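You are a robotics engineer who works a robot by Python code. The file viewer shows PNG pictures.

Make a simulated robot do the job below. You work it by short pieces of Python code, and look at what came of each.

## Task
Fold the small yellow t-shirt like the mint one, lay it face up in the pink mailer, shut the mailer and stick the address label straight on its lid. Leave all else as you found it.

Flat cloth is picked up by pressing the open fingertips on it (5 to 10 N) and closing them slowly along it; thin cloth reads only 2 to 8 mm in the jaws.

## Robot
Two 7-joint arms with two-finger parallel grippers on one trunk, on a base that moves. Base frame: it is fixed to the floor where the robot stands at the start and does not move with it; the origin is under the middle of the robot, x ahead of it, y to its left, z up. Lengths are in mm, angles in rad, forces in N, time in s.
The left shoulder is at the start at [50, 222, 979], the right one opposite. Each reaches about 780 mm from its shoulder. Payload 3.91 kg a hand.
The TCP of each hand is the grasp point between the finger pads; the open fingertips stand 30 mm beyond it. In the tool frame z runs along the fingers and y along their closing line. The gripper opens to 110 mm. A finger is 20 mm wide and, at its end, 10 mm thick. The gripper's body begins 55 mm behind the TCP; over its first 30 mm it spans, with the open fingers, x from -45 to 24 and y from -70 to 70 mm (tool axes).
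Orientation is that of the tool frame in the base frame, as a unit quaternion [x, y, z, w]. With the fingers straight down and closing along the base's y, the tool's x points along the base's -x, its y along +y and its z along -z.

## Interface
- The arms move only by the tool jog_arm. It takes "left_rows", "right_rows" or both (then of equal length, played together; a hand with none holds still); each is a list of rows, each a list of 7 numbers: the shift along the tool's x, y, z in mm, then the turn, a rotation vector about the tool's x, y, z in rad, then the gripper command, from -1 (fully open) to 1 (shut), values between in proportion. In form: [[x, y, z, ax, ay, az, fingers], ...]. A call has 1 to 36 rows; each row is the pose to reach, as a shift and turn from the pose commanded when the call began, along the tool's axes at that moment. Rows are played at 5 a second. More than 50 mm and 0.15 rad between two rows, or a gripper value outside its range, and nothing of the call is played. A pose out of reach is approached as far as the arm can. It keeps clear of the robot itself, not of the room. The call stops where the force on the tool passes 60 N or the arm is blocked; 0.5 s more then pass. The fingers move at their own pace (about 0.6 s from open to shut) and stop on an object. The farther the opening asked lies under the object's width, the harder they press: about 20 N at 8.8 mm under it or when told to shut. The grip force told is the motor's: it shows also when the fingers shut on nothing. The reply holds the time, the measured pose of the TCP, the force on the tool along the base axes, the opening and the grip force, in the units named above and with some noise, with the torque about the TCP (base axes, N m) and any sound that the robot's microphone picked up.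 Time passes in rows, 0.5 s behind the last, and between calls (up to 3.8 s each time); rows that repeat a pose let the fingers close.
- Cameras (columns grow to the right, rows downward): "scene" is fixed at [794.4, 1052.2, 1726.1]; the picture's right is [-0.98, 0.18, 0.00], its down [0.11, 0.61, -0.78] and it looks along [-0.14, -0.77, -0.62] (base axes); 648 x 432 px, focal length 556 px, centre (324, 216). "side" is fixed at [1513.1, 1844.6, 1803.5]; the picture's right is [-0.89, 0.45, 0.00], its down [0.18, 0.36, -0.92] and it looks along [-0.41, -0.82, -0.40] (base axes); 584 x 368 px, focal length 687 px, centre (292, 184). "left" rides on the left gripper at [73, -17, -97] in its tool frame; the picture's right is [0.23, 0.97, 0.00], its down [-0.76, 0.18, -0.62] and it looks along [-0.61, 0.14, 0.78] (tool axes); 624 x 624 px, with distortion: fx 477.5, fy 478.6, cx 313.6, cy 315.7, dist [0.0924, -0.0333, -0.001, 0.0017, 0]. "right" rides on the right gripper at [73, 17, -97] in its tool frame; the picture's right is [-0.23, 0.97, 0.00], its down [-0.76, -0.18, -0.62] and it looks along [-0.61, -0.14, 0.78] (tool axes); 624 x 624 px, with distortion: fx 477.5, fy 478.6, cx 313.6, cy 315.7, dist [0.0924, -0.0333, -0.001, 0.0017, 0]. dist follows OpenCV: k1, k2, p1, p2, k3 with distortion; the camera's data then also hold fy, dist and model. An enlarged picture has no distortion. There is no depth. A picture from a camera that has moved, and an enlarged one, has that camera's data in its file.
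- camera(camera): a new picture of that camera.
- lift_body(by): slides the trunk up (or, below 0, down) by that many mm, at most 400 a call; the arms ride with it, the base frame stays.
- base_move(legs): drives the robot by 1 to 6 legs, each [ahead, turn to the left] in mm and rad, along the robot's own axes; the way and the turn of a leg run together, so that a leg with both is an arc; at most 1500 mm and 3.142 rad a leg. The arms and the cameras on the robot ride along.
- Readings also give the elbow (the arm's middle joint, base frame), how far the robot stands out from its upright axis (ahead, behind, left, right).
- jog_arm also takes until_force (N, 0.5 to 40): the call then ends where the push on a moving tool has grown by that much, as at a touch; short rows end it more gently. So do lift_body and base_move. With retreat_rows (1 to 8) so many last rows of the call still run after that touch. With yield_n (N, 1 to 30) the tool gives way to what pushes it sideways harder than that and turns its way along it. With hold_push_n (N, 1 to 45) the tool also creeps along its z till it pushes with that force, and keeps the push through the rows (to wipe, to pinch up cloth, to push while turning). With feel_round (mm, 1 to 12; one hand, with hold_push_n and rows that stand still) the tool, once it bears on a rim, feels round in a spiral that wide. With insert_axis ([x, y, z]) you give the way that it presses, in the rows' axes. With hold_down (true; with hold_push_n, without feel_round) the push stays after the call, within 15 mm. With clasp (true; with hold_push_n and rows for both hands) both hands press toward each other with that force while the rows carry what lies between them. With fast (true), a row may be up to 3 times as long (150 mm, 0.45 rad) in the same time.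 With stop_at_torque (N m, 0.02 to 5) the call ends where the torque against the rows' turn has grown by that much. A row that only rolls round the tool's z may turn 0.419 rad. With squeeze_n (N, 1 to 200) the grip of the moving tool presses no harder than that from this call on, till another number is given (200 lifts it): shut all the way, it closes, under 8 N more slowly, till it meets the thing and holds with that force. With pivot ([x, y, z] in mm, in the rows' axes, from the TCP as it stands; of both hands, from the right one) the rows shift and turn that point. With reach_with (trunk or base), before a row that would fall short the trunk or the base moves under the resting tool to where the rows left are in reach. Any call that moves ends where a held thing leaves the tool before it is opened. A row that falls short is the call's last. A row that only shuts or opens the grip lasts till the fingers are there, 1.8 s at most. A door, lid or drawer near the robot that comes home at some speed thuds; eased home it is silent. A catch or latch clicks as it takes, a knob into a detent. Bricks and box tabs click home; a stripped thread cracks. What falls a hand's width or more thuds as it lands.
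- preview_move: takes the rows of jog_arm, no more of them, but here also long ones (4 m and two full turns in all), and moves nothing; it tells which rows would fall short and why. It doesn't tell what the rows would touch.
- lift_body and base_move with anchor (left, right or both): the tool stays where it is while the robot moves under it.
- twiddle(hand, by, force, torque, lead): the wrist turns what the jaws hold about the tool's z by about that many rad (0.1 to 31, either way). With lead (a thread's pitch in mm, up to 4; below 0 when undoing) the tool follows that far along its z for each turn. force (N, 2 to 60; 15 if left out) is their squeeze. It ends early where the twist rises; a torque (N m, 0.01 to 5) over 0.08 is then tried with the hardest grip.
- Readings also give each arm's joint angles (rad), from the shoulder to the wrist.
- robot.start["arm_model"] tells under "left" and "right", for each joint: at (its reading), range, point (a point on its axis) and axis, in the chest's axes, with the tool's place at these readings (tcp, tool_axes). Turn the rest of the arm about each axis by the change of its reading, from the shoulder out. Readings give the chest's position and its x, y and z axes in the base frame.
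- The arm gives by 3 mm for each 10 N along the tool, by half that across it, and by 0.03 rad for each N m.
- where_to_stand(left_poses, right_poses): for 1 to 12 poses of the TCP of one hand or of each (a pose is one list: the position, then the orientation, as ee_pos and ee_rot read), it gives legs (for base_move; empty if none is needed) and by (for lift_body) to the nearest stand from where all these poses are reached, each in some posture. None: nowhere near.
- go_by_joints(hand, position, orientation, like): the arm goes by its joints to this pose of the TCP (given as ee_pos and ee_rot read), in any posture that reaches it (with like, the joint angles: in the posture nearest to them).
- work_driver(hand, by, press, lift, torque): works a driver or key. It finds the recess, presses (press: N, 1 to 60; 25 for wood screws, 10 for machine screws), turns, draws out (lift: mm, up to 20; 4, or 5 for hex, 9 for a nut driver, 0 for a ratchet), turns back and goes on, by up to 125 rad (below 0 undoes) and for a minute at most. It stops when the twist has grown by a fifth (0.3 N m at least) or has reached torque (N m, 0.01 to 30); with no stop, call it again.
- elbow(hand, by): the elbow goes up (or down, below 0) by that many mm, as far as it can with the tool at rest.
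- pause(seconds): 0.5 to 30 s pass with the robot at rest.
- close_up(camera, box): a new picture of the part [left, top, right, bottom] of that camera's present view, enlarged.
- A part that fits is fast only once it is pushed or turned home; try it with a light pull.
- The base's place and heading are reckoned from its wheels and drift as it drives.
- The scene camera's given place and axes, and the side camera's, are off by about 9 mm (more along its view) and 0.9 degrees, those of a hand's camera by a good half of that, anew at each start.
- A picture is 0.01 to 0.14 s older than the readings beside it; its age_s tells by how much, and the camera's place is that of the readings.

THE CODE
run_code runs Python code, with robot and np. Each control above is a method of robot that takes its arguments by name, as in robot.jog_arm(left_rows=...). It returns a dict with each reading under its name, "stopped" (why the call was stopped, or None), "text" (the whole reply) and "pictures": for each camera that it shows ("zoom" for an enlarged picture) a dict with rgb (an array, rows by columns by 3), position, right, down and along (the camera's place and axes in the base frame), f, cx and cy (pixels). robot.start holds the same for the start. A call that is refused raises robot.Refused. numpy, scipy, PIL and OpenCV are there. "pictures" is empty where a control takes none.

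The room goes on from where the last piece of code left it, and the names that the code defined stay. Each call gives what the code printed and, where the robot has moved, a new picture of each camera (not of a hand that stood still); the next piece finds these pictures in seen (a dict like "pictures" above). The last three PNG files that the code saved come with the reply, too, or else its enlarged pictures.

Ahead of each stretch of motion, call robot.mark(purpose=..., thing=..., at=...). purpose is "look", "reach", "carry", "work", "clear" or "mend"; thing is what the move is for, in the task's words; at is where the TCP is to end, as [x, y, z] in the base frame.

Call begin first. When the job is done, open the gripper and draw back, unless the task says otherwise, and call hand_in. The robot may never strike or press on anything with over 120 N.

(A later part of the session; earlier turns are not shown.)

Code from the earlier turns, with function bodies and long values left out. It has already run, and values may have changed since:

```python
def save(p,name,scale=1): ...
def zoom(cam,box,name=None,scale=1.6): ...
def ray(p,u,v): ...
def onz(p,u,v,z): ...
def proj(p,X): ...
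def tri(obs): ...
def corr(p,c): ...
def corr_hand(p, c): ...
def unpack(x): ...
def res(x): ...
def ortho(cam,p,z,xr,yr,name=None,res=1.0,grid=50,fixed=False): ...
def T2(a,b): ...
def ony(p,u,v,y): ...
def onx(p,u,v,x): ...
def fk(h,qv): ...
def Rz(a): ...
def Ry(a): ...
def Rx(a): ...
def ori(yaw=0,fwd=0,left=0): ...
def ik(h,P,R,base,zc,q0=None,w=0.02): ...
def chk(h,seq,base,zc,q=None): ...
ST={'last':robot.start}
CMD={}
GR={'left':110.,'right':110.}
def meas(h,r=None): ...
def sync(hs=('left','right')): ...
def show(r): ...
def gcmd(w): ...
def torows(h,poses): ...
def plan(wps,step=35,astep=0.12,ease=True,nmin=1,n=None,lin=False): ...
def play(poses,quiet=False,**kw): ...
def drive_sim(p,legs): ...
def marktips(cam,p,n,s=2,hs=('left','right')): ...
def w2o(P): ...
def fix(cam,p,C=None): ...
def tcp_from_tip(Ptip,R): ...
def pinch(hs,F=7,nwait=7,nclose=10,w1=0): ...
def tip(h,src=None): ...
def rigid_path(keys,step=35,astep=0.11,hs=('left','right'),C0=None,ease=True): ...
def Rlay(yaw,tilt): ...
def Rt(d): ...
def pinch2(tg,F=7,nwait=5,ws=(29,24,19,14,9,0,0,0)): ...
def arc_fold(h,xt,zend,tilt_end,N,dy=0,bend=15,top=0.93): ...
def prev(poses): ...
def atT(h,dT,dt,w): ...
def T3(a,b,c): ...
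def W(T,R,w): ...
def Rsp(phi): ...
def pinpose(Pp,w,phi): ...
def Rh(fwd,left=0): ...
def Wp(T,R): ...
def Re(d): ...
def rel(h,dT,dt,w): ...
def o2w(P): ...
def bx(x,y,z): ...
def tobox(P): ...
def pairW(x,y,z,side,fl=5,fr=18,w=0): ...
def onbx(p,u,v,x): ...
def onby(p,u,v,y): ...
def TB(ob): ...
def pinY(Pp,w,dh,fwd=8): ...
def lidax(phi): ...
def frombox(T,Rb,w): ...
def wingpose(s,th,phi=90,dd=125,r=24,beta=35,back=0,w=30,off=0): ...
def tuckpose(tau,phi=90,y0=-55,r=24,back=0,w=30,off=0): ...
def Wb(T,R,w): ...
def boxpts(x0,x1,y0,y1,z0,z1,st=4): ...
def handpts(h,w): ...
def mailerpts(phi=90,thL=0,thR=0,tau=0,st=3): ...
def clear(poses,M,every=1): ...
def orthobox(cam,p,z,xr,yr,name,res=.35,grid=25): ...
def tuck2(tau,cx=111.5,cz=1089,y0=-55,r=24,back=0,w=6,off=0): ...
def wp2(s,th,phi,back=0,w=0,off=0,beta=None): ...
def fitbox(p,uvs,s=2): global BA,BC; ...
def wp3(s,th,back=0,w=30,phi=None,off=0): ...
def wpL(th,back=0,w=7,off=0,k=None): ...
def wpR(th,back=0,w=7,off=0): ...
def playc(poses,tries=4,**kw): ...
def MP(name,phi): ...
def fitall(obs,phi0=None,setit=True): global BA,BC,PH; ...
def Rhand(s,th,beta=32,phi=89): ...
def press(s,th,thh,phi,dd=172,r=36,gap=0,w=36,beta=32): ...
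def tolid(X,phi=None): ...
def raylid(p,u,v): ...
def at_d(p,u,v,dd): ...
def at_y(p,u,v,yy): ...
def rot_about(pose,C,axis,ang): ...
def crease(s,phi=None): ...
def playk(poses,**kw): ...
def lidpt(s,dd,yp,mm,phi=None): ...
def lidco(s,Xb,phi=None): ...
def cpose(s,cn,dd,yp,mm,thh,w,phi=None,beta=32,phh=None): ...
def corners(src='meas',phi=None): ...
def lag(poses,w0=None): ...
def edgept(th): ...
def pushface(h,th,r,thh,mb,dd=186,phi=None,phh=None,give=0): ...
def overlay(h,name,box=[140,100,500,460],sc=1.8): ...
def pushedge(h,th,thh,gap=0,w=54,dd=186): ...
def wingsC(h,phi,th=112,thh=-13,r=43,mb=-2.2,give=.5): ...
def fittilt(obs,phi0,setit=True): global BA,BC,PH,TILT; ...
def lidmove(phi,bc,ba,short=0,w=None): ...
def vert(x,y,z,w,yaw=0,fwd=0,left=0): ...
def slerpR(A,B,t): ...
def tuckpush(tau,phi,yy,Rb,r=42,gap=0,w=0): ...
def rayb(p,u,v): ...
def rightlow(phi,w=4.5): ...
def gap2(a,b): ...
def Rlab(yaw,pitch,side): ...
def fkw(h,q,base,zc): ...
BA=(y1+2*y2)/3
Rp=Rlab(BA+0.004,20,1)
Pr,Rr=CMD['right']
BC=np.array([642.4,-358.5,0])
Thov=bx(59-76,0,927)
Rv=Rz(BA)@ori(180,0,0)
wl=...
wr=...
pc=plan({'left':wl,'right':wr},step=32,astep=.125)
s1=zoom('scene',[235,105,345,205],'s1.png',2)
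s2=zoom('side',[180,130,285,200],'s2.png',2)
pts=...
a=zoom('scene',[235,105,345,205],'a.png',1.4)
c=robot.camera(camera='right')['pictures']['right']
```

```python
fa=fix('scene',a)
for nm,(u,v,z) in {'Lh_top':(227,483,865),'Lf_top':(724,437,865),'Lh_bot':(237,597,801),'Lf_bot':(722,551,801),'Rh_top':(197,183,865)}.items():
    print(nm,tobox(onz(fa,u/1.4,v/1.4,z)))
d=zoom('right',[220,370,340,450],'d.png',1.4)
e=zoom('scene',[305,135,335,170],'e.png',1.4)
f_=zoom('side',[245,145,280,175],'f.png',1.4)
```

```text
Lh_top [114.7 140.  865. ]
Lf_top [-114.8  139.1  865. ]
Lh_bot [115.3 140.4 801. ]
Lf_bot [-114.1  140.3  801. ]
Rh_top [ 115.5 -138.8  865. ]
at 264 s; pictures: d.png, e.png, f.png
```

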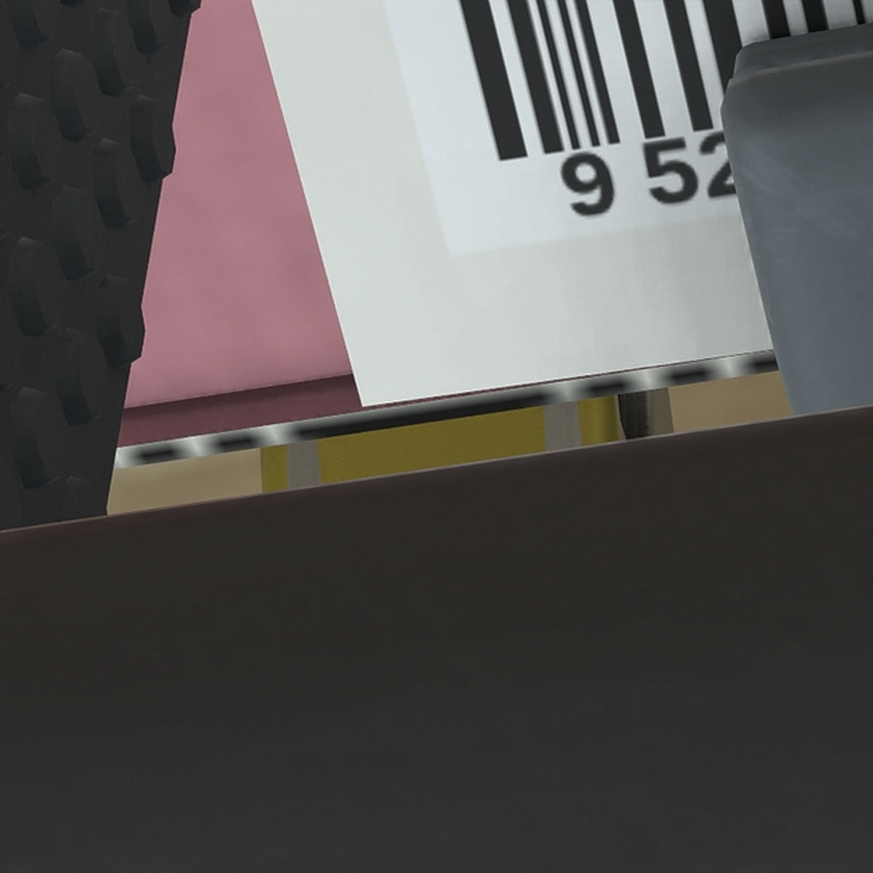

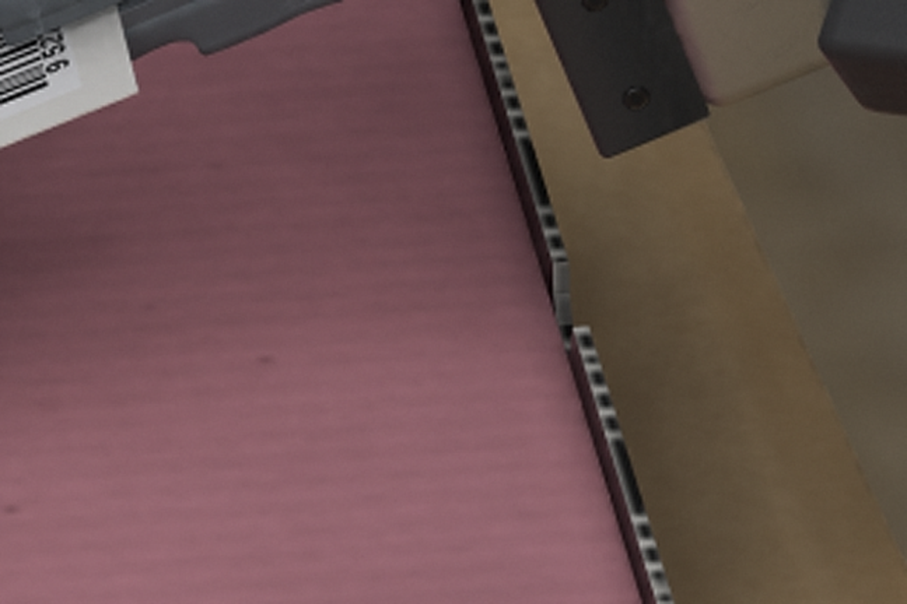

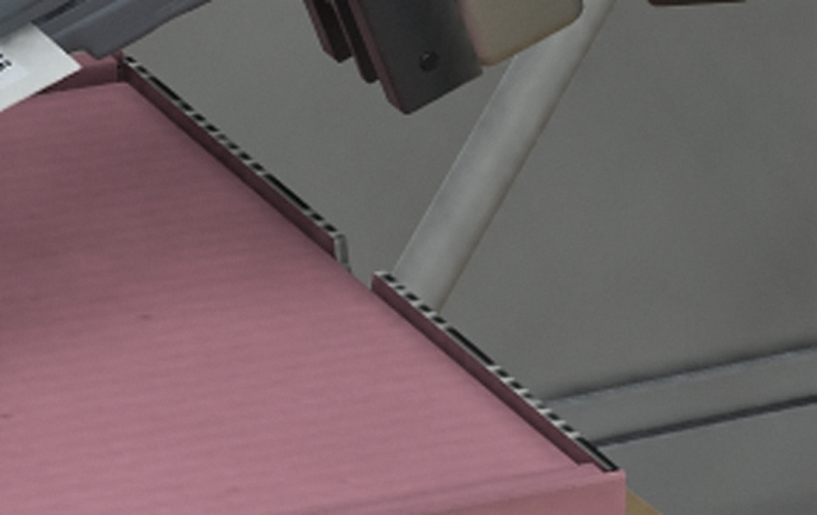

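```python
ps=plan({'left':[W(bx(-17,0,916),Rp,0),W(bx(-22,0,899),Rp,0),W(bx(-31.5,0,882),Rp,0)],
         'right':[W(bx(44,0,934),Rv,36),W(bx(43,0,914),Rv,36),W(bx(42,0,890),Rv,36)]},step=6)
print(clear({'left':ps['left']},mailerpts(0,90,90,90)))
print([gap2(a_,b_) for a_,b_ in zip(ps['left'],ps['right'])])
if prev(ps):
    robot.mark(purpose='carry',thing='address label',at=list(map(float,ps['left'][-1][0])))
    r=playk(ps)
    a=zoom('scene',[235,105,345,205],'a.png',1.4)
    b=zoom('side',[180,130,285,200],'b.png',1.4)
```

```text
left {('body', 'lid'): (15.3, 5), ('body', 'tuck'): (13.8, 5), ('body', 'walls'): (9.0, 6), ('fing', 'lid'): (6.2, 10), ('fing', 'tuck'): (26.2, 10), ('fing', 'walls'): (28.7, 10)}
None
[49.0, 49.0, 49.0, 49.7, 50.9, 52.3, 53.8, 55.6, 57.7, 59.6, 60.6]
rows 11 every row is in reach
t 266.9 stopped: None
left [ 582.8 -356.7  892.6] F [ 1.2 -1.8 -0.4] w 0.3 gf 19.8 q [0.41, 0.18, -1.41, 1.99, -0.77, -1.6, -0.29]
right [ 684.  -359.8  917.7] F [-1.1  1.3  0.3] w 36.9 gf 0.0 q [1.27, 0.28, -1.34, 1.46, 1.27, -1.68, -1.98]
  | left joints allow a turn about the tool's z of: [4.014, -1.047]
  | right joints allow a turn about the tool's z of: [5.061, -1.047]
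  | robot x, y, heading: [213.5, -326.7, 0.009]
  | chest position: [213.0, -328.4, 1163.9]
at 267 s; pictures: scene, right, left, side, a.png, b.png
```

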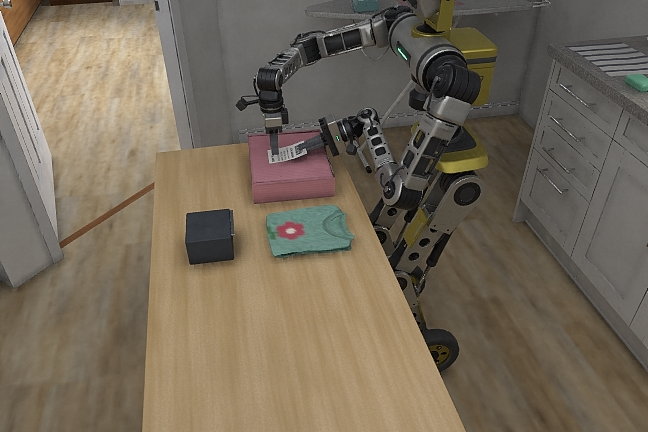

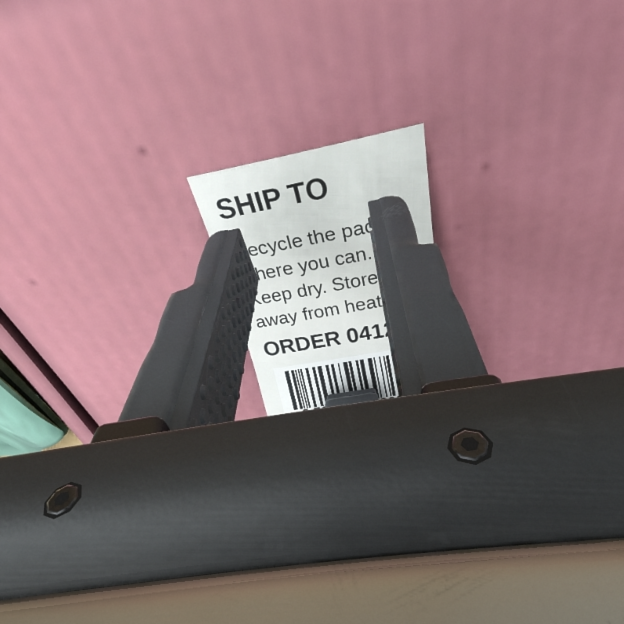

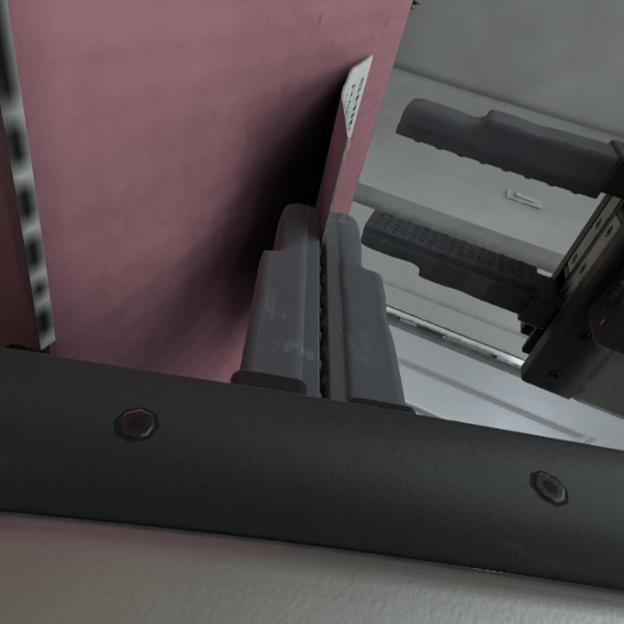

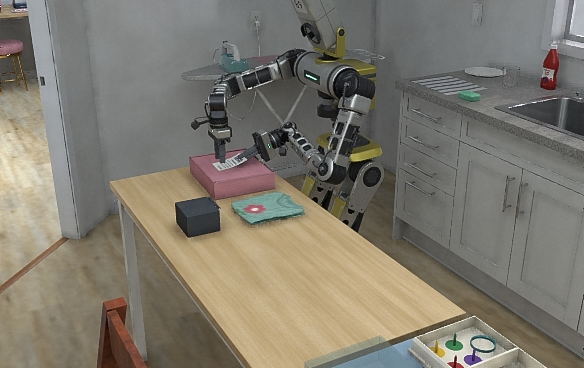

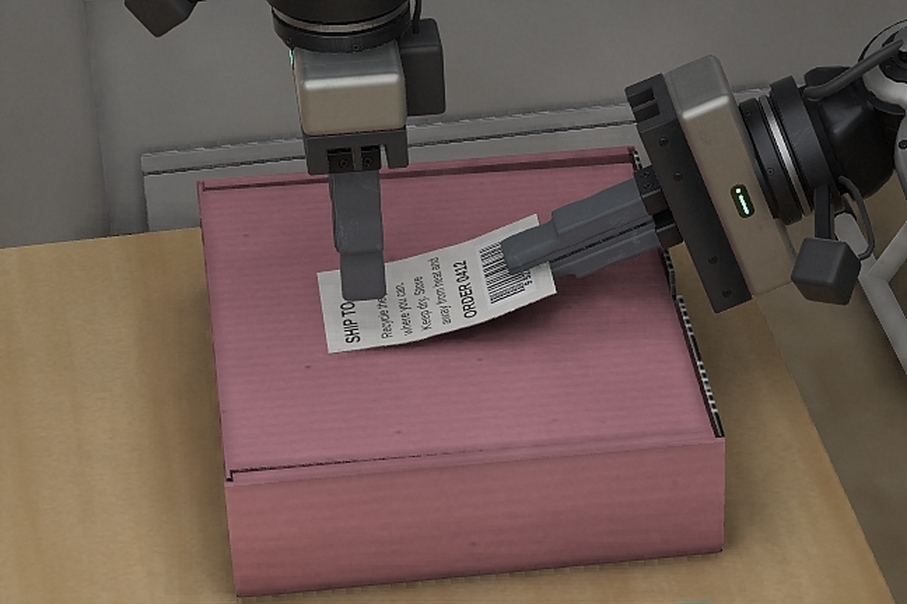

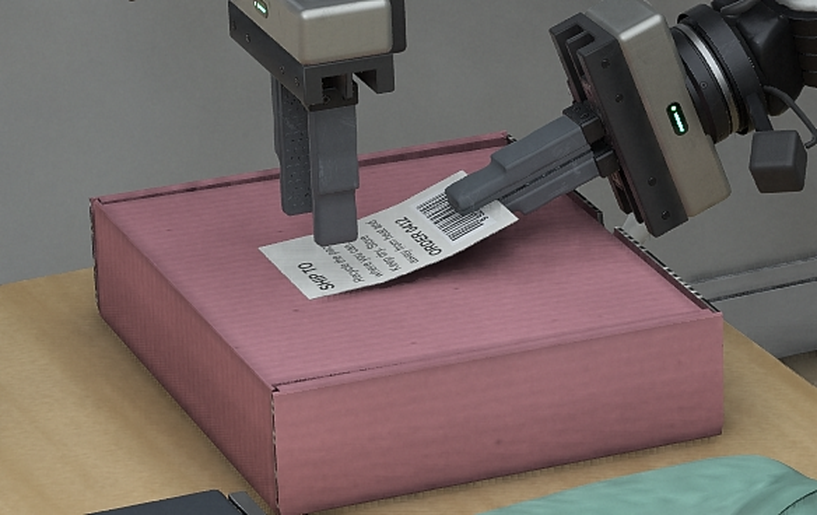

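```python
fa,fb=fix('scene',a),fix('side',b)
for k,(p,q) in {'farR':((317,272),(259,247)),'farL':((329,353),(309,299)),'nearR':((536,214),(465,171)),'nearL':((556,294),(519,218))}.items():
    print(k,TB([(fa,p[0]/1.4,p[1]/1.4),(fb,q[0]/1.4,q[1]/1.4)]))
print(tobox(tip('right')),tobox(meas('right')[0]+meas('right')[1]@[0,0,30]))
```

```text
farR (array([ 60.5, -37.3, 866. ]), [0.1, 0.1])
farL (array([ 60.4,  36.8, 864.9]), [0.1, 0.1])
nearR (array([-50. , -35.1, 889.6]), [0.6, 0.6])
nearL (array([-49.5,  41.4, 890.2]), [0.4, 0.4])
[ 42.  -0. 890.] [ 41.5  -0.1 887.7]
at 267 s; pictures: none, as the robot has not moved
```

```python
z1=zoom('scene',[268,138,310,170],'z1.png',1.5)
z2=zoom('side',[210,148,252,176],'z2.png',1.5)
fr=fix('right',seen['right'])
for k,(u,v,z) in {'farL':(187,177,865),'farR':(423,123,865)}.items(): print(k,tobox(onz(fr,u,v,z)))
for k,(p,z) in {'nearR':((536,214),889.3),'nearL':((556,294),889.3),'farR':((317,272),865),'farL':((329,353),865)}.items(): print(k,tobox(onz(fa,p[0]/1.4,p[1]/1.4,z)))
```

```text
farL [ 62.6  37.3 865. ]
farR [ 62.  -38.4 865. ]
nearR [-49.9 -36.6 889.3]
nearL [-49.8  40.6 889.3]
farR [ 60.5 -39.2 865. ]
farL [ 60.4  37.1 865. ]
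at 267 s; pictures: z1.png, z2.png
```

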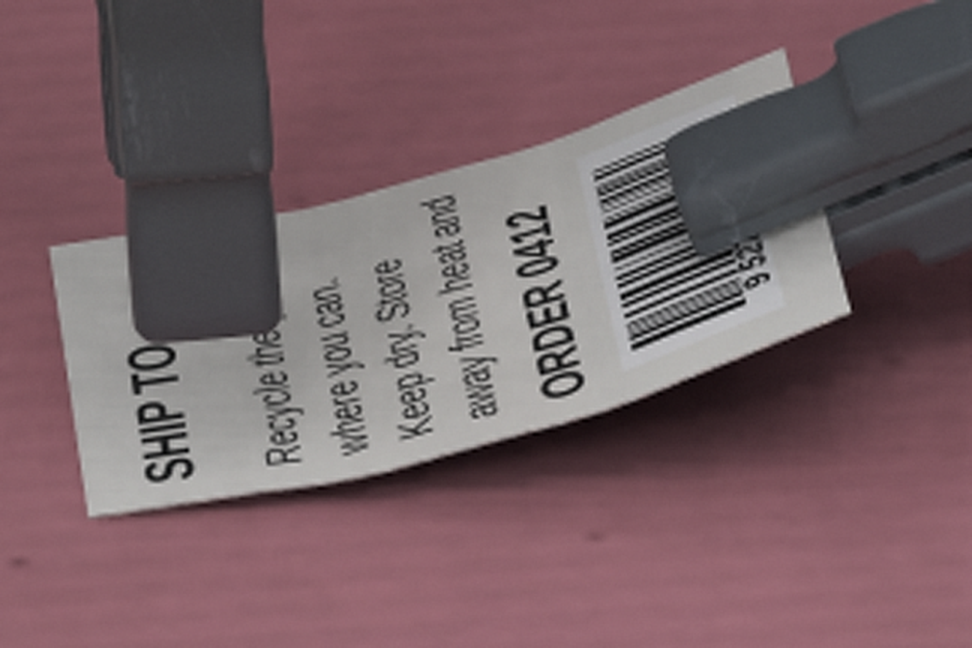

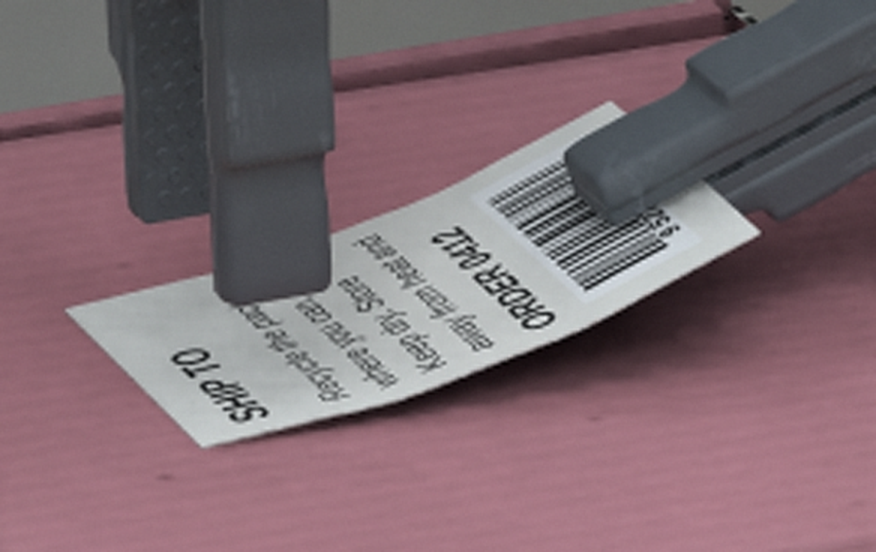

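```python
ps=plan({'right':[W(bx(42,0,858),Rv,36)]},step=4,ease=False)
if prev(ps):
    robot.mark(purpose='work',thing='address label',at=list(map(float,W(bx(42,0,864),Rv,36)[0])))
    r=play(ps,until_force=7)
    print(tobox(tip('right')))
    a=zoom('scene',[235,105,345,205],'a.png',1.4)
    z2=zoom('side',[210,148,252,176],'z2.png',1.5)
```

```text
rows 8 every row is in reach
t 269.1 stopped: stopped in row 8 (right hand): the force on the tool changed by as much as was asked; the commanded pose now lies on the row's line, as far along as the tool got
left [ 583.4 -356.9  892.2] F [ 2.1 -1.2 -1.4] w 0.3 gf 19.9 q [0.41, 0.17, -1.41, 1.99, -0.77, -1.6, -0.29]
right [ 683.9 -359.8  895.3] F [-0.2  1.4  0.5] w 36.9 gf 0.1 q [1.24, 0.28, -1.36, 1.44, 1.24, -1.64, -1.99]
  | right joints allow a turn about the tool's z of: [5.236, -1.047]
  | robot x, y, heading: [213.5, -326.7, 0.009]
  | chest position: [213.0, -328.5, 1163.8]
  | stopped in row 8 (right hand): the force on the tool changed by as much as was asked; the commanded pose now lies on the row's line, as far along as the tool got
[ 41.4  -0.1 865.3]
at 269 s; pictures: scene, right, side, a.png, z2.png
```

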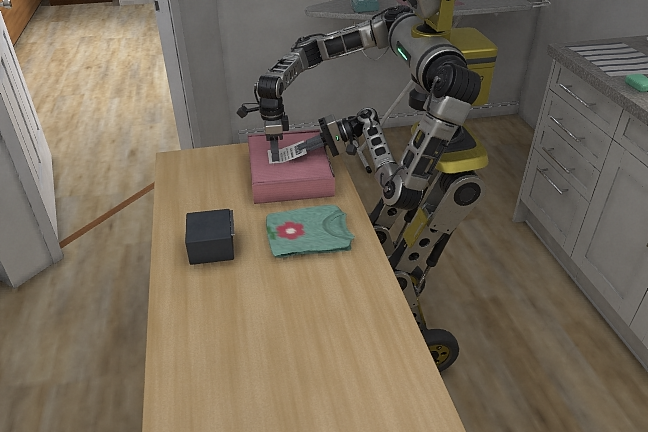

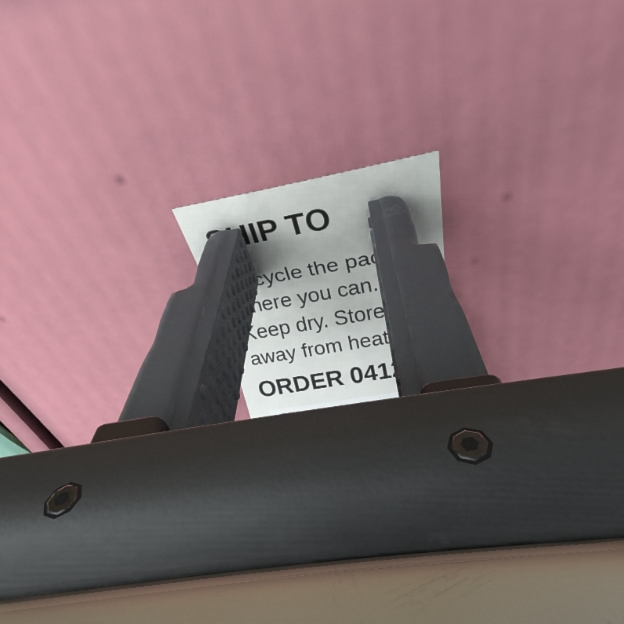

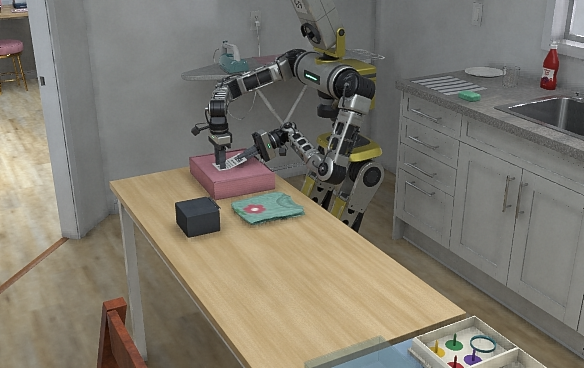

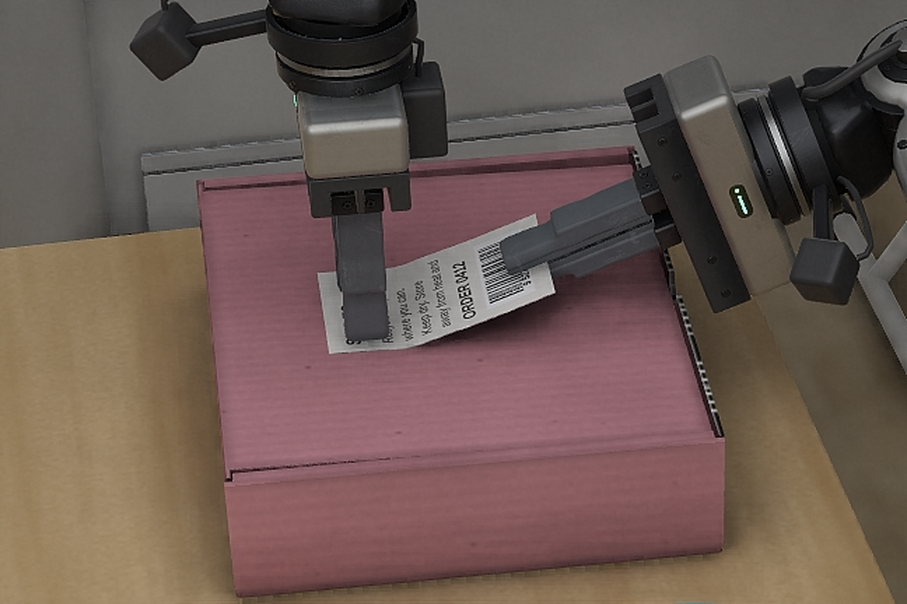

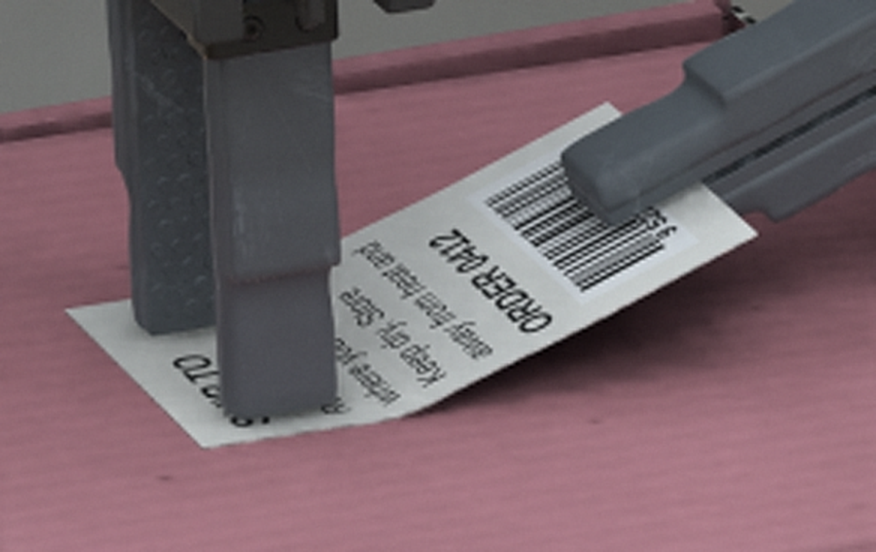

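```python
P,R=CMD['right']
robot.mark(purpose='work',thing='address label',at=list(map(float,P)))
r=play({'right':[(P,R,36)]*4},hold_push_n=7,hold_down=True)
print(tobox(tip('right')))
ax=Rp[:,2]
T0=bx(-31.5,0,882)
ps={'left':[W(T0,Rp,13),W(T0+[0,0,0.5],Rp,13)]}
GR['left']=13
rest=plan({'left':[W(T0-ax*14+[0,0,1.5],Rp,13),W(T0-ax*30+[0,0,2],Rp,13),W(T0-ax*48+[0,0,4],Rp,13)]},step=10)
GR['left']=0
ps['left']+=rest['left']
print(clear(ps,mailerpts(0,90,90,90)))
if prev(ps):
    robot.mark(purpose='clear',thing='address label',at=list(map(float,ps['left'][-1][0])))
    r=play(ps)
    a=zoom('scene',[235,105,345,205],'a.png',1.4)
    z2=zoom('side',[210,148,252,176],'z2.png',1.5)
```

```text
t 270.0 stopped: None
left [ 583.4 -357.   892. ] F [ 2.9 -1.3 -1.6] w 0.3 gf 19.8 q [0.41, 0.18, -1.41, 1.98, -0.77, -1.6, -0.29]
right [ 683.9 -359.8  895.1] F [-1.3  0.1  7.9] w 36.9 gf 0.1 q [1.24, 0.28, -1.36, 1.44, 1.24, -1.64, -1.99]
  | left_mean force: [2.83, -1.1, -1.63]
  | right_mean force: [-1.11, 0.54, 6.42]
  | right joints allow a turn about the tool's z of: [5.236, -1.047]
  | robot x, y, heading: [213.5, -326.7, 0.009]
  | chest position: [212.5, -328.6, 1163.9]
[ 41.5  -0.1 865.1]
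left {('fing', 'lid'): (1.2, 0), ('fing', 'tuck'): (19.7, 0), ('fing', 'walls'): (22.3, 0), ('body', 'lid'): (18.4, 0), ('body', 'tuck'): (16.9, 0), ('body', 'walls'): (12.1, 0)}
None
rows 8 every row is in reach
t 272.3 stopped: None
left [ 538.  -356.5  912.9] F [ 0.7 -3.2 -1.6] w 13.2 gf 0.0 q [0.36, 0.15, -1.48, 2.1, -0.86, -1.72, -0.36]
right [ 683.7 -359.8  895.1] F [-1.4 -0.1  7.7] w 36.9 gf 0.2 q [1.24, 0.28, -1.36, 1.44, 1.24, -1.64, -1.99]
  | left joints allow a turn about the tool's z of: [2.967, -0.349]
  | robot x, y, heading: [213.5, -326.7, 0.009]
  | chest position: [212.4, -328.6, 1163.9]
at 272 s; pictures: scene, left, side, a.png, z2.png
```

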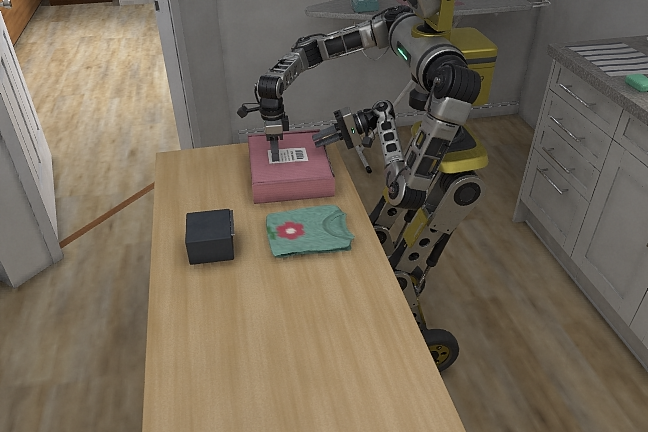

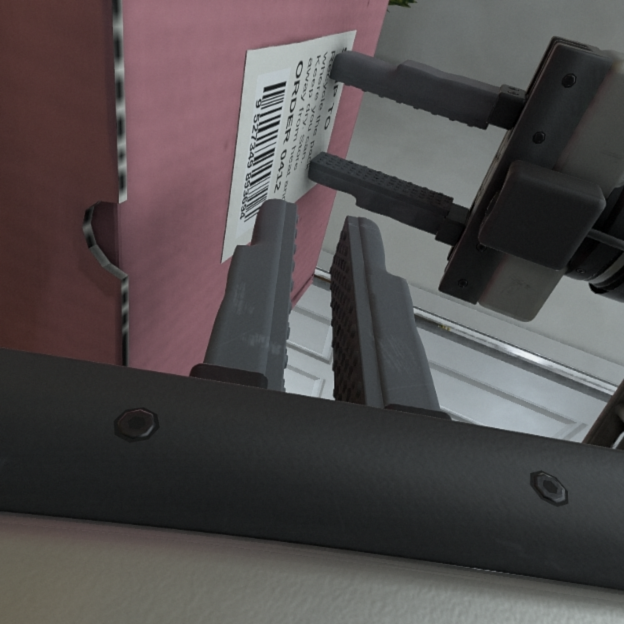

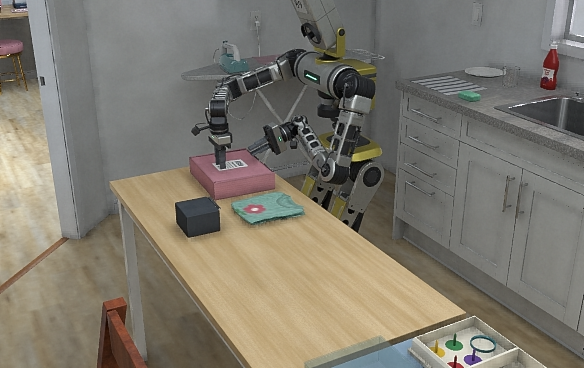

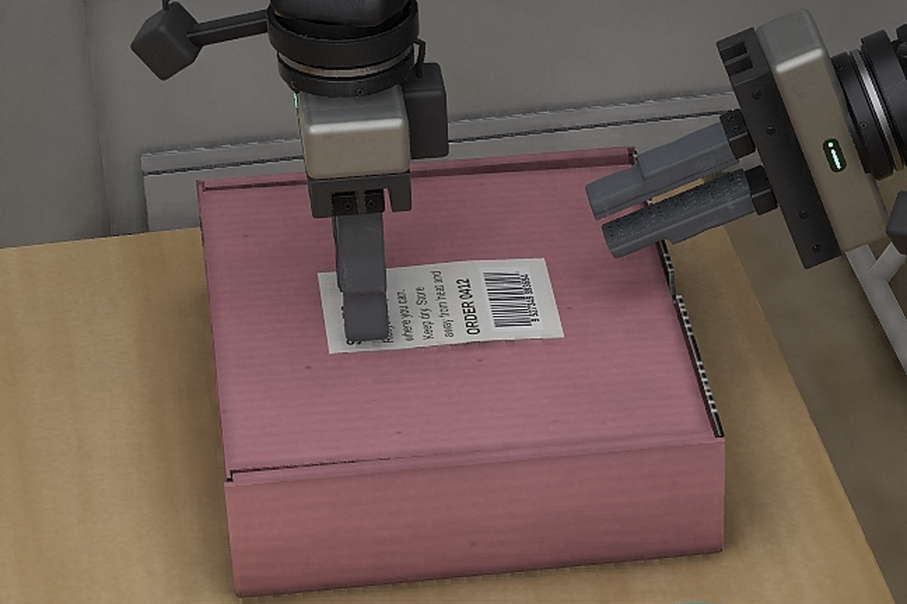

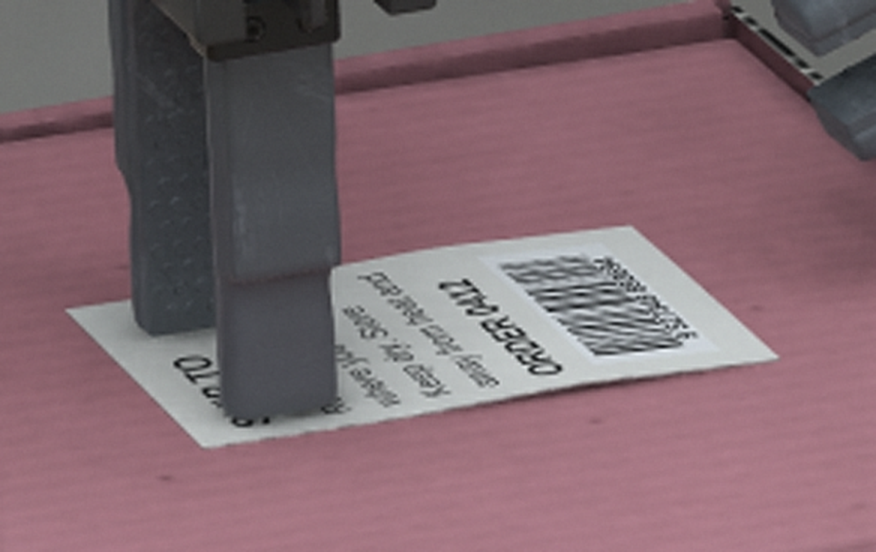

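```python
Rl2=Rlab(-0.15,28,1)
ps=plan({'left':[W(bx(-82,25,925),Rp,22),W(bx(-88,110,975),Rlab(-0.08,24,1),55),W(bx(-90,210,1010),Rl2,80)],
         'right':[W(bx(41,0,877),Rv,36),W(bx(20,0,883),Rv,36),W(bx(3.5,0,878),Rv,36)]},step=28)
print(clear({'left':ps['left']},mailerpts(0,90,90,90)))
print([gap2(a_,b_) for a_,b_ in zip(ps['left'],ps['right'])])
print([np.round(tobox(p[0]+p[1]@[0,0,30]),1).tolist() for p in ps['right']])
prev(ps)
print({k:v for k,v in ST['last'].items() if 'elbow' in k})
```

```text
left {('fing', 'lid'): (26.3, 0), ('fing', 'tuck'): (32.3, 0), ('fing', 'walls'): (33.4, 0)}
None
[72.6, 71.3, 68.0, 69.7, 67.7, 72.9, 87.8, 104.2, 123.9, 141.6, 150.8]
[[41.5, -0.1, 869.6], [41.1, -0.0, 876.5], [38.6, 0.0, 879.3], [32.9, 0.0, 881.3], [26.0, 0.0, 882.6], [20.1, 0.0, 883.0], [15.7, -0.0, 882.8], [11.5, -0.0, 882.0], [7.6, -0.0, 880.6], [4.8, -0.0, 879.0], [3.5, -0.0, 878.0]]
rows 11 left hand would fall short: row 5, 6, 7, 8, 9, 10, 11 (row 5: joint 4 at its end (1 is at the shoulder); short by 7.0 mm and 0.0 rad; the last pose is in reach with the trunk moved by -250.0 mm; with reach_with the robot looks for a place from which the rows are in reach)
{'left_elbow': [365.0, -79.0, 886.0], 'right_elbow': [543.0, -611.0, 1072.0]}
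at 272 s; pictures: scene, side
```

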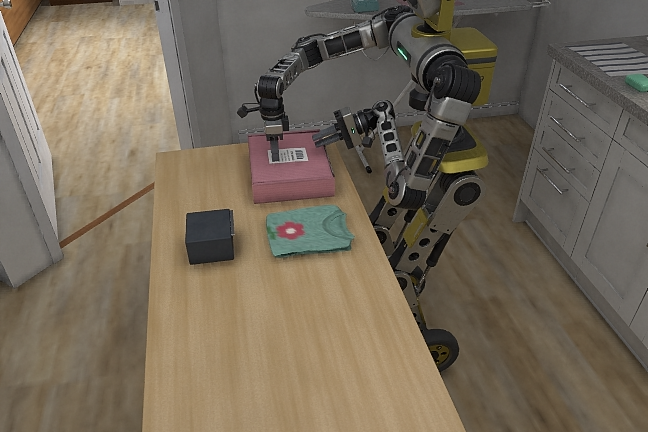

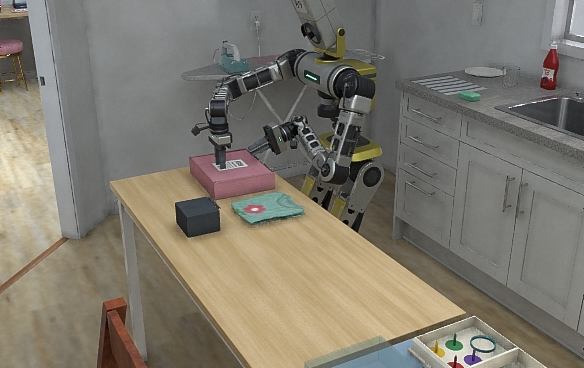

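```python
print('stay',[gap2((*CMD['left'],13),W(bx(x,0,z),Rv,36)) for x,z in [(3.5,880),(3.5,864),(-35,880),(-35,863)]])
for wl in ([W(bx(-80,22,920),Rlab(BA+0.08,20,1),20),W(bx(-66,105,950),Rlab(0.3,20,1),50),W(bx(-45,195,975),Rlab(0.55,20,1),80)],
           [W(bx(-78,22,915),Rlab(BA+0.06,20,1),20),W(bx(-58,105,940),Rlab(0.25,20,1),50),W(bx(-25,195,965),Rlab(0.45,20,1),80)]):
    ps=plan({'left':wl,'right':[W(bx(41,0,877),Rv,36),W(bx(20,0,883),Rv,36),W(bx(3.5,0,878),Rv,36)]},step=28)
    print(clear({'left':ps['left']},mailerpts(0,90,90,90)))
    print([gap2(a_,b_) for a_,b_ in zip(ps['left'],ps['right'])], gap2(ps['left'][-1],W(bx(-35,0,880),Rv,36)))
    prev(ps)
```

```text
stay [54.5, 41.5, 26.1, 21.6]
left {('fing', 'lid'): (26.9, 0), ('fing', 'tuck'): (32.8, 0), ('fing', 'walls'): (34.0, 0)}
None
[72.5, 68.7, 60.6, 62.5, 63.0, 79.1, 72.7, 76.4, 80.5] 58.4
rows 9 every row is in reach
left {('fing', 'lid'): (25.1, 0), ('fing', 'tuck'): (30.9, 0), ('fing', 'walls'): (32.2, 0)}
None
[72.5, 67.6, 59.0, 55.9, 58.3, 74.7, 69.1, 74.0, 76.3] 57.1
rows 9 every row is in reach
at 272 s; pictures: scene, side
```

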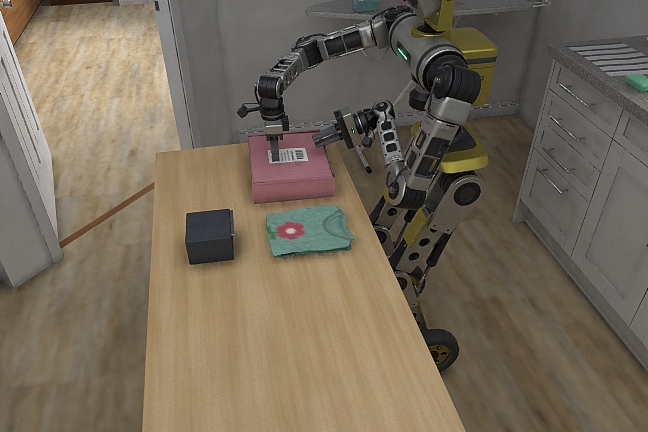

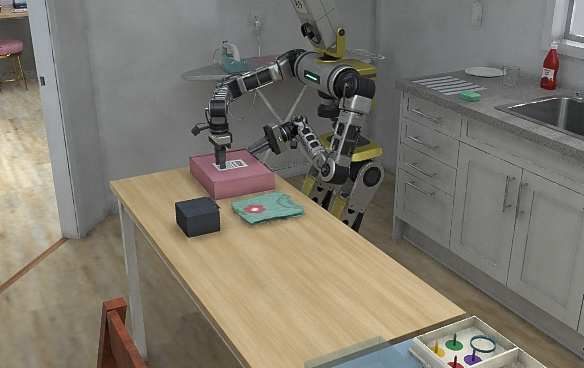

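```python
wl=[W(bx(-80,22,920),Rlab(BA+0.08,20,1),20),W(bx(-66,105,950),Rlab(0.3,20,1),50),W(bx(-45,195,975),Rlab(0.55,20,1),80)]
ps=plan({'left':wl,'right':[W(bx(41,0,877),Rv,36),W(bx(20,0,883),Rv,36),W(bx(4,0,878),Rv,36)]},step=28)
if prev(ps):
    robot.mark(purpose='clear',thing='address label',at=list(map(float,ps['left'][-1][0])))
    r=playc(ps)
    if not r['stopped']:
        ps=plan({'right':[W(bx(4,0,857),Rv,36)]},step=3.5,ease=False)
        robot.mark(purpose='work',thing='address label',at=list(map(float,W(bx(4,0,864),Rv,36)[0])))
        r=play(ps,until_force=7)
        print(tobox(tip('right')))
    a=zoom('scene',[235,105,345,205],'a.png',1.4)
    z2=zoom('side',[210,148,252,176],'z2.png',1.5)
```

```text
rows 9 every row is in reach
t 274.6 stopped: None
left [ 578.2 -177.5  986. ] F [ 1.4 -2.8 -1.8] w 80.1 gf 0.0 q [0.08, 0.11, -0.86, 2.36, -1.1, -1.78, -0.73]
right [ 646.9 -358.5  904.4] F [ 1.1  1.6 -2. ] w 36.9 gf 0.0 q [1.22, 0.33, -1.35, 1.62, 1.25, -1.68, -1.86]
  | left joints allow a turn about the tool's z of: [2.443, 0.0]
  | right joints allow a turn about the tool's z of: [5.061, -1.047]
  | robot x, y, heading: [213.5, -326.7, 0.009]
  | chest position: [213.1, -328.5, 1164.1]
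t 276.1 stopped: stopped in row 5 (right hand): the force on the tool changed by as much as was asked; the commanded pose now lies on the row's line, as far along as the tool got
left [ 578.2 -177.6  985.4] F [ 1.7 -1.4 -2. ] w 80.1 gf 0.2 q [0.08, 0.11, -0.87, 2.36, -1.1, -1.78, -0.73]
right [ 647.2 -358.8  894.5] F [-1.   1.  -0.3] w 36.9 gf 0.1 q [1.2, 0.33, -1.36, 1.61, 1.23, -1.66, -1.87]
  | right joints allow a turn about the tool's z of: [5.061, -1.047]
  | robot x, y, heading: [213.6, -326.7, 0.009]
  | chest position: [213.0, -328.5, 1164.1]
  | stopped in row 5 (right hand): the force on the tool changed by as much as was asked; the commanded pose now lies on the row's line, as far along as the tool got
[  4.7  -0.2 864.5]
at 276 s; pictures: scene, right, left, side, a.png, z2.png
```

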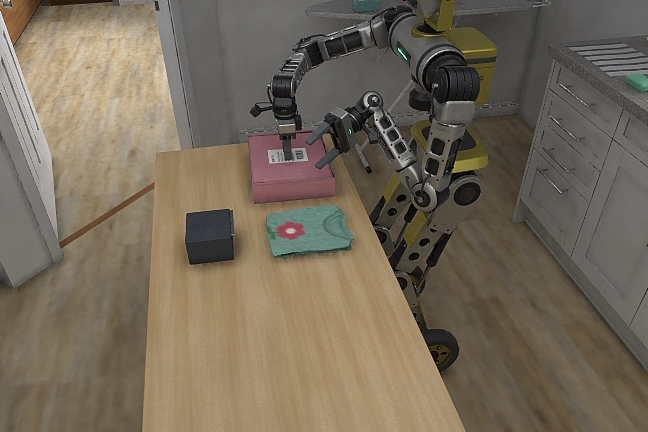

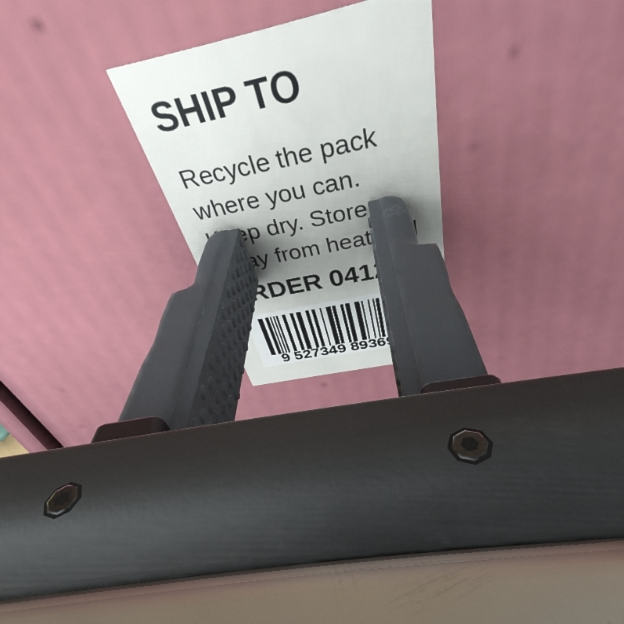

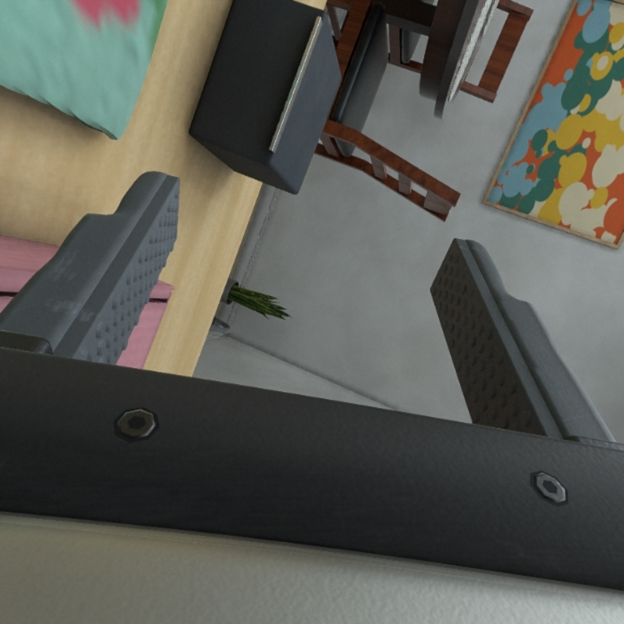

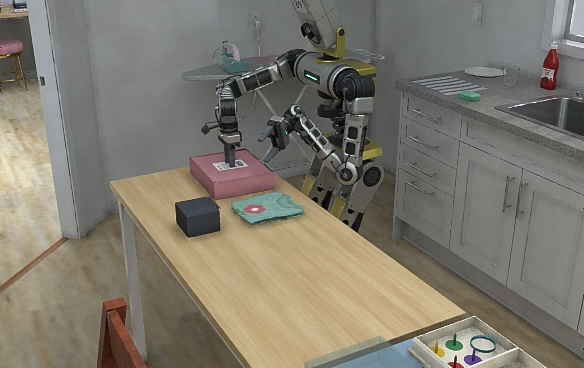

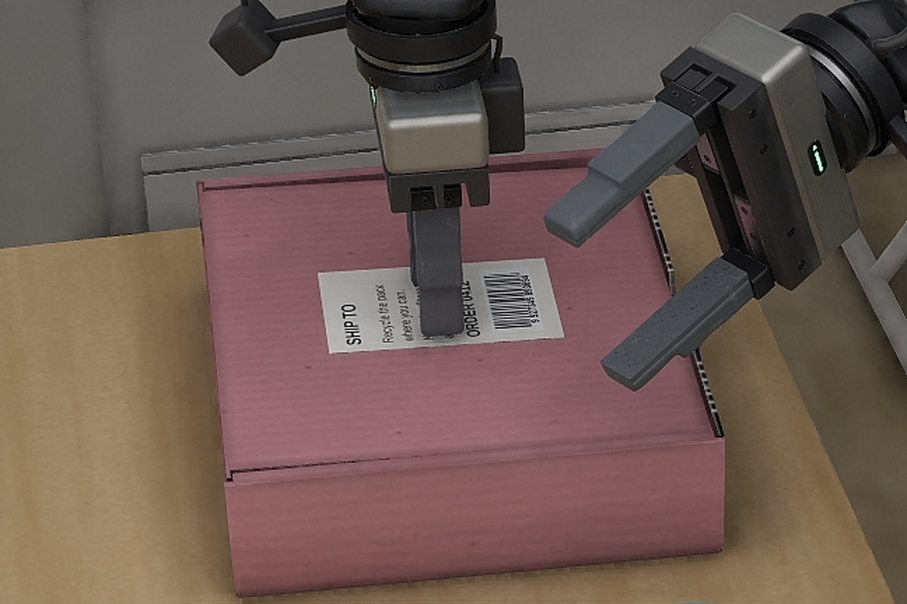

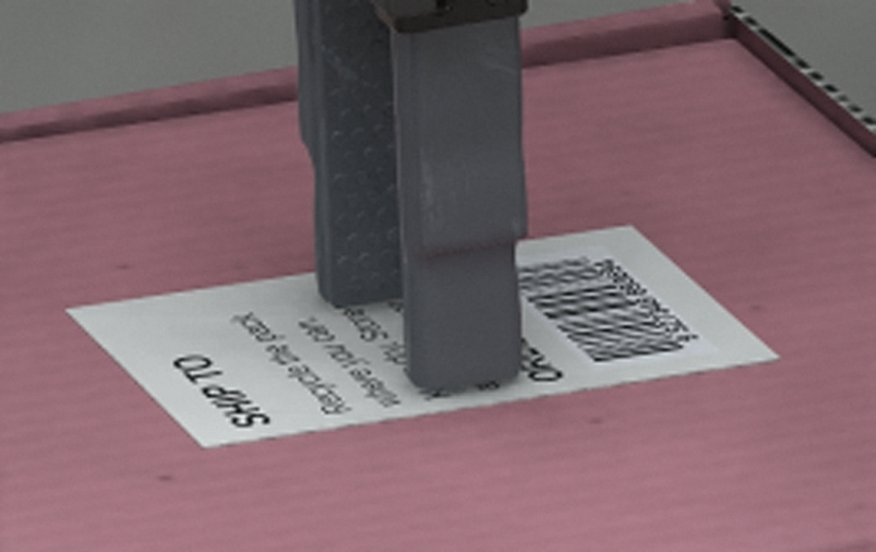

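```python
P,R=CMD['right']
robot.mark(purpose='work',thing='address label',at=list(map(float,P)))
r=play({'right':[(P,R,36)]*4},hold_push_n=9)
ps=plan({'right':[W(bx(3.5,0,876),Rv,36),W(bx(-15,0,881),Rv,36),W(bx(-35,0,876),Rv,36)]},step=13)
if prev(ps):
    robot.mark(purpose='work',thing='address label',at=list(map(float,W(bx(-35,0,863.5),Rv,36)[0])))
    r=playc(ps)
    if not r['stopped']:
        r=play(plan({'right':[W(bx(-35,0,856),Rv,36)]},step=3.5,ease=False),until_force=7)
        print(tobox(tip('right')))
        P,R=CMD['right']
        r=play({'right':[(P,R,36)]*4},hold_push_n=9)
        print(tobox(tip('right')))
    a=zoom('scene',[235,105,345,205],'a.png',1.4)
    z2=zoom('side',[210,148,252,176],'z2.png',1.5)
```

```text
t 277.1 stopped: None
left [ 577.8 -177.8  985.5] F [ 1.7 -1.2 -1.9] w 80.1 gf 0.0 q [0.08, 0.11, -0.87, 2.36, -1.1, -1.78, -0.73]
right [ 647.  -358.8  894.4] F [-1.  -0.3  9.5] w 36.9 gf 0.1 q [1.2, 0.33, -1.37, 1.61, 1.22, -1.66, -1.87]
  | left_mean force: [1.72, -1.32, -1.96]
  | right_mean force: [-0.9, -0.01, 8.47]
  | right joints allow a turn about the tool's z of: [5.061, -1.047]
  | robot x, y, heading: [213.5, -326.7, 0.009]
  | chest position: [212.4, -328.6, 1164.2]
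rows 5 every row is in reach
t 278.6 stopped: None
left [ 578.4 -177.6  985.6] F [ 1.4 -1.2 -1.4] w 80.1 gf 0.1 q [0.08, 0.11, -0.87, 2.36, -1.1, -1.78, -0.73]
right [ 607.2 -357.2  901.7] F [-1.   0.2 -0.5] w 36.9 gf 0.0 q [1.18, 0.36, -1.36, 1.78, 1.24, -1.7, -1.74]
  | right joints allow a turn about the tool's z of: [4.887, -1.222]
  | robot x, y, heading: [213.5, -326.7, 0.009]
  | chest position: [213.1, -328.4, 1164.2]
t 280.1 stopped: stopped in row 5 (right hand): the force on the tool changed by as much as was asked; the commanded pose now lies on the row's line, as far along as the tool got
left [ 578.3 -177.6  985.5] F [ 2.8 -2.5 -1.8] w 80.1 gf 0.0 q [0.08, 0.11, -0.87, 2.36, -1.1, -1.78, -0.73]
right [ 607.7 -357.4  893.7] F [ 0.  -0.2 -0.1] w 36.9 gf 0.2 q [1.17, 0.36, -1.37, 1.77, 1.22, -1.69, -1.75]
  | right joints allow a turn about the tool's z of: [4.887, -1.222]
  | robot x, y, heading: [213.6, -326.7, 0.009]
  | chest position: [213.0, -328.5, 1164.1]
  | stopped in row 5 (right hand): the force on the tool changed by as much as was asked; the commanded pose now lies on the row's line, as far along as the tool got
[-35.    0.1 863.7]
t 281.0 stopped: None
left [ 577.9 -177.8  985.6] F [ 2.8 -2.1 -1.7] w 80.1 gf 0.0 q [0.08, 0.11, -0.87, 2.36, -1.1, -1.78, -0.73]
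right [ 607.5 -357.3  893.5] F [ 0.8 -1.6 10.9] w 36.9 gf 0.1 q [1.17, 0.36, -1.37, 1.77, 1.22, -1.69, -1.75]
  | left_mean force: [2.78, -2.11, -1.69]
  | right_mean force: [0.2, -1.26, 8.46]
  | right joints allow a turn about the tool's z of: [4.887, -1.222]
  | robot x, y, heading: [213.6, -326.7, 0.009]
  | chest position: [212.5, -328.6, 1164.2]
[-35.    0.2 863.5]
at 281 s; pictures: scene, right, side, a.png, z2.png
```

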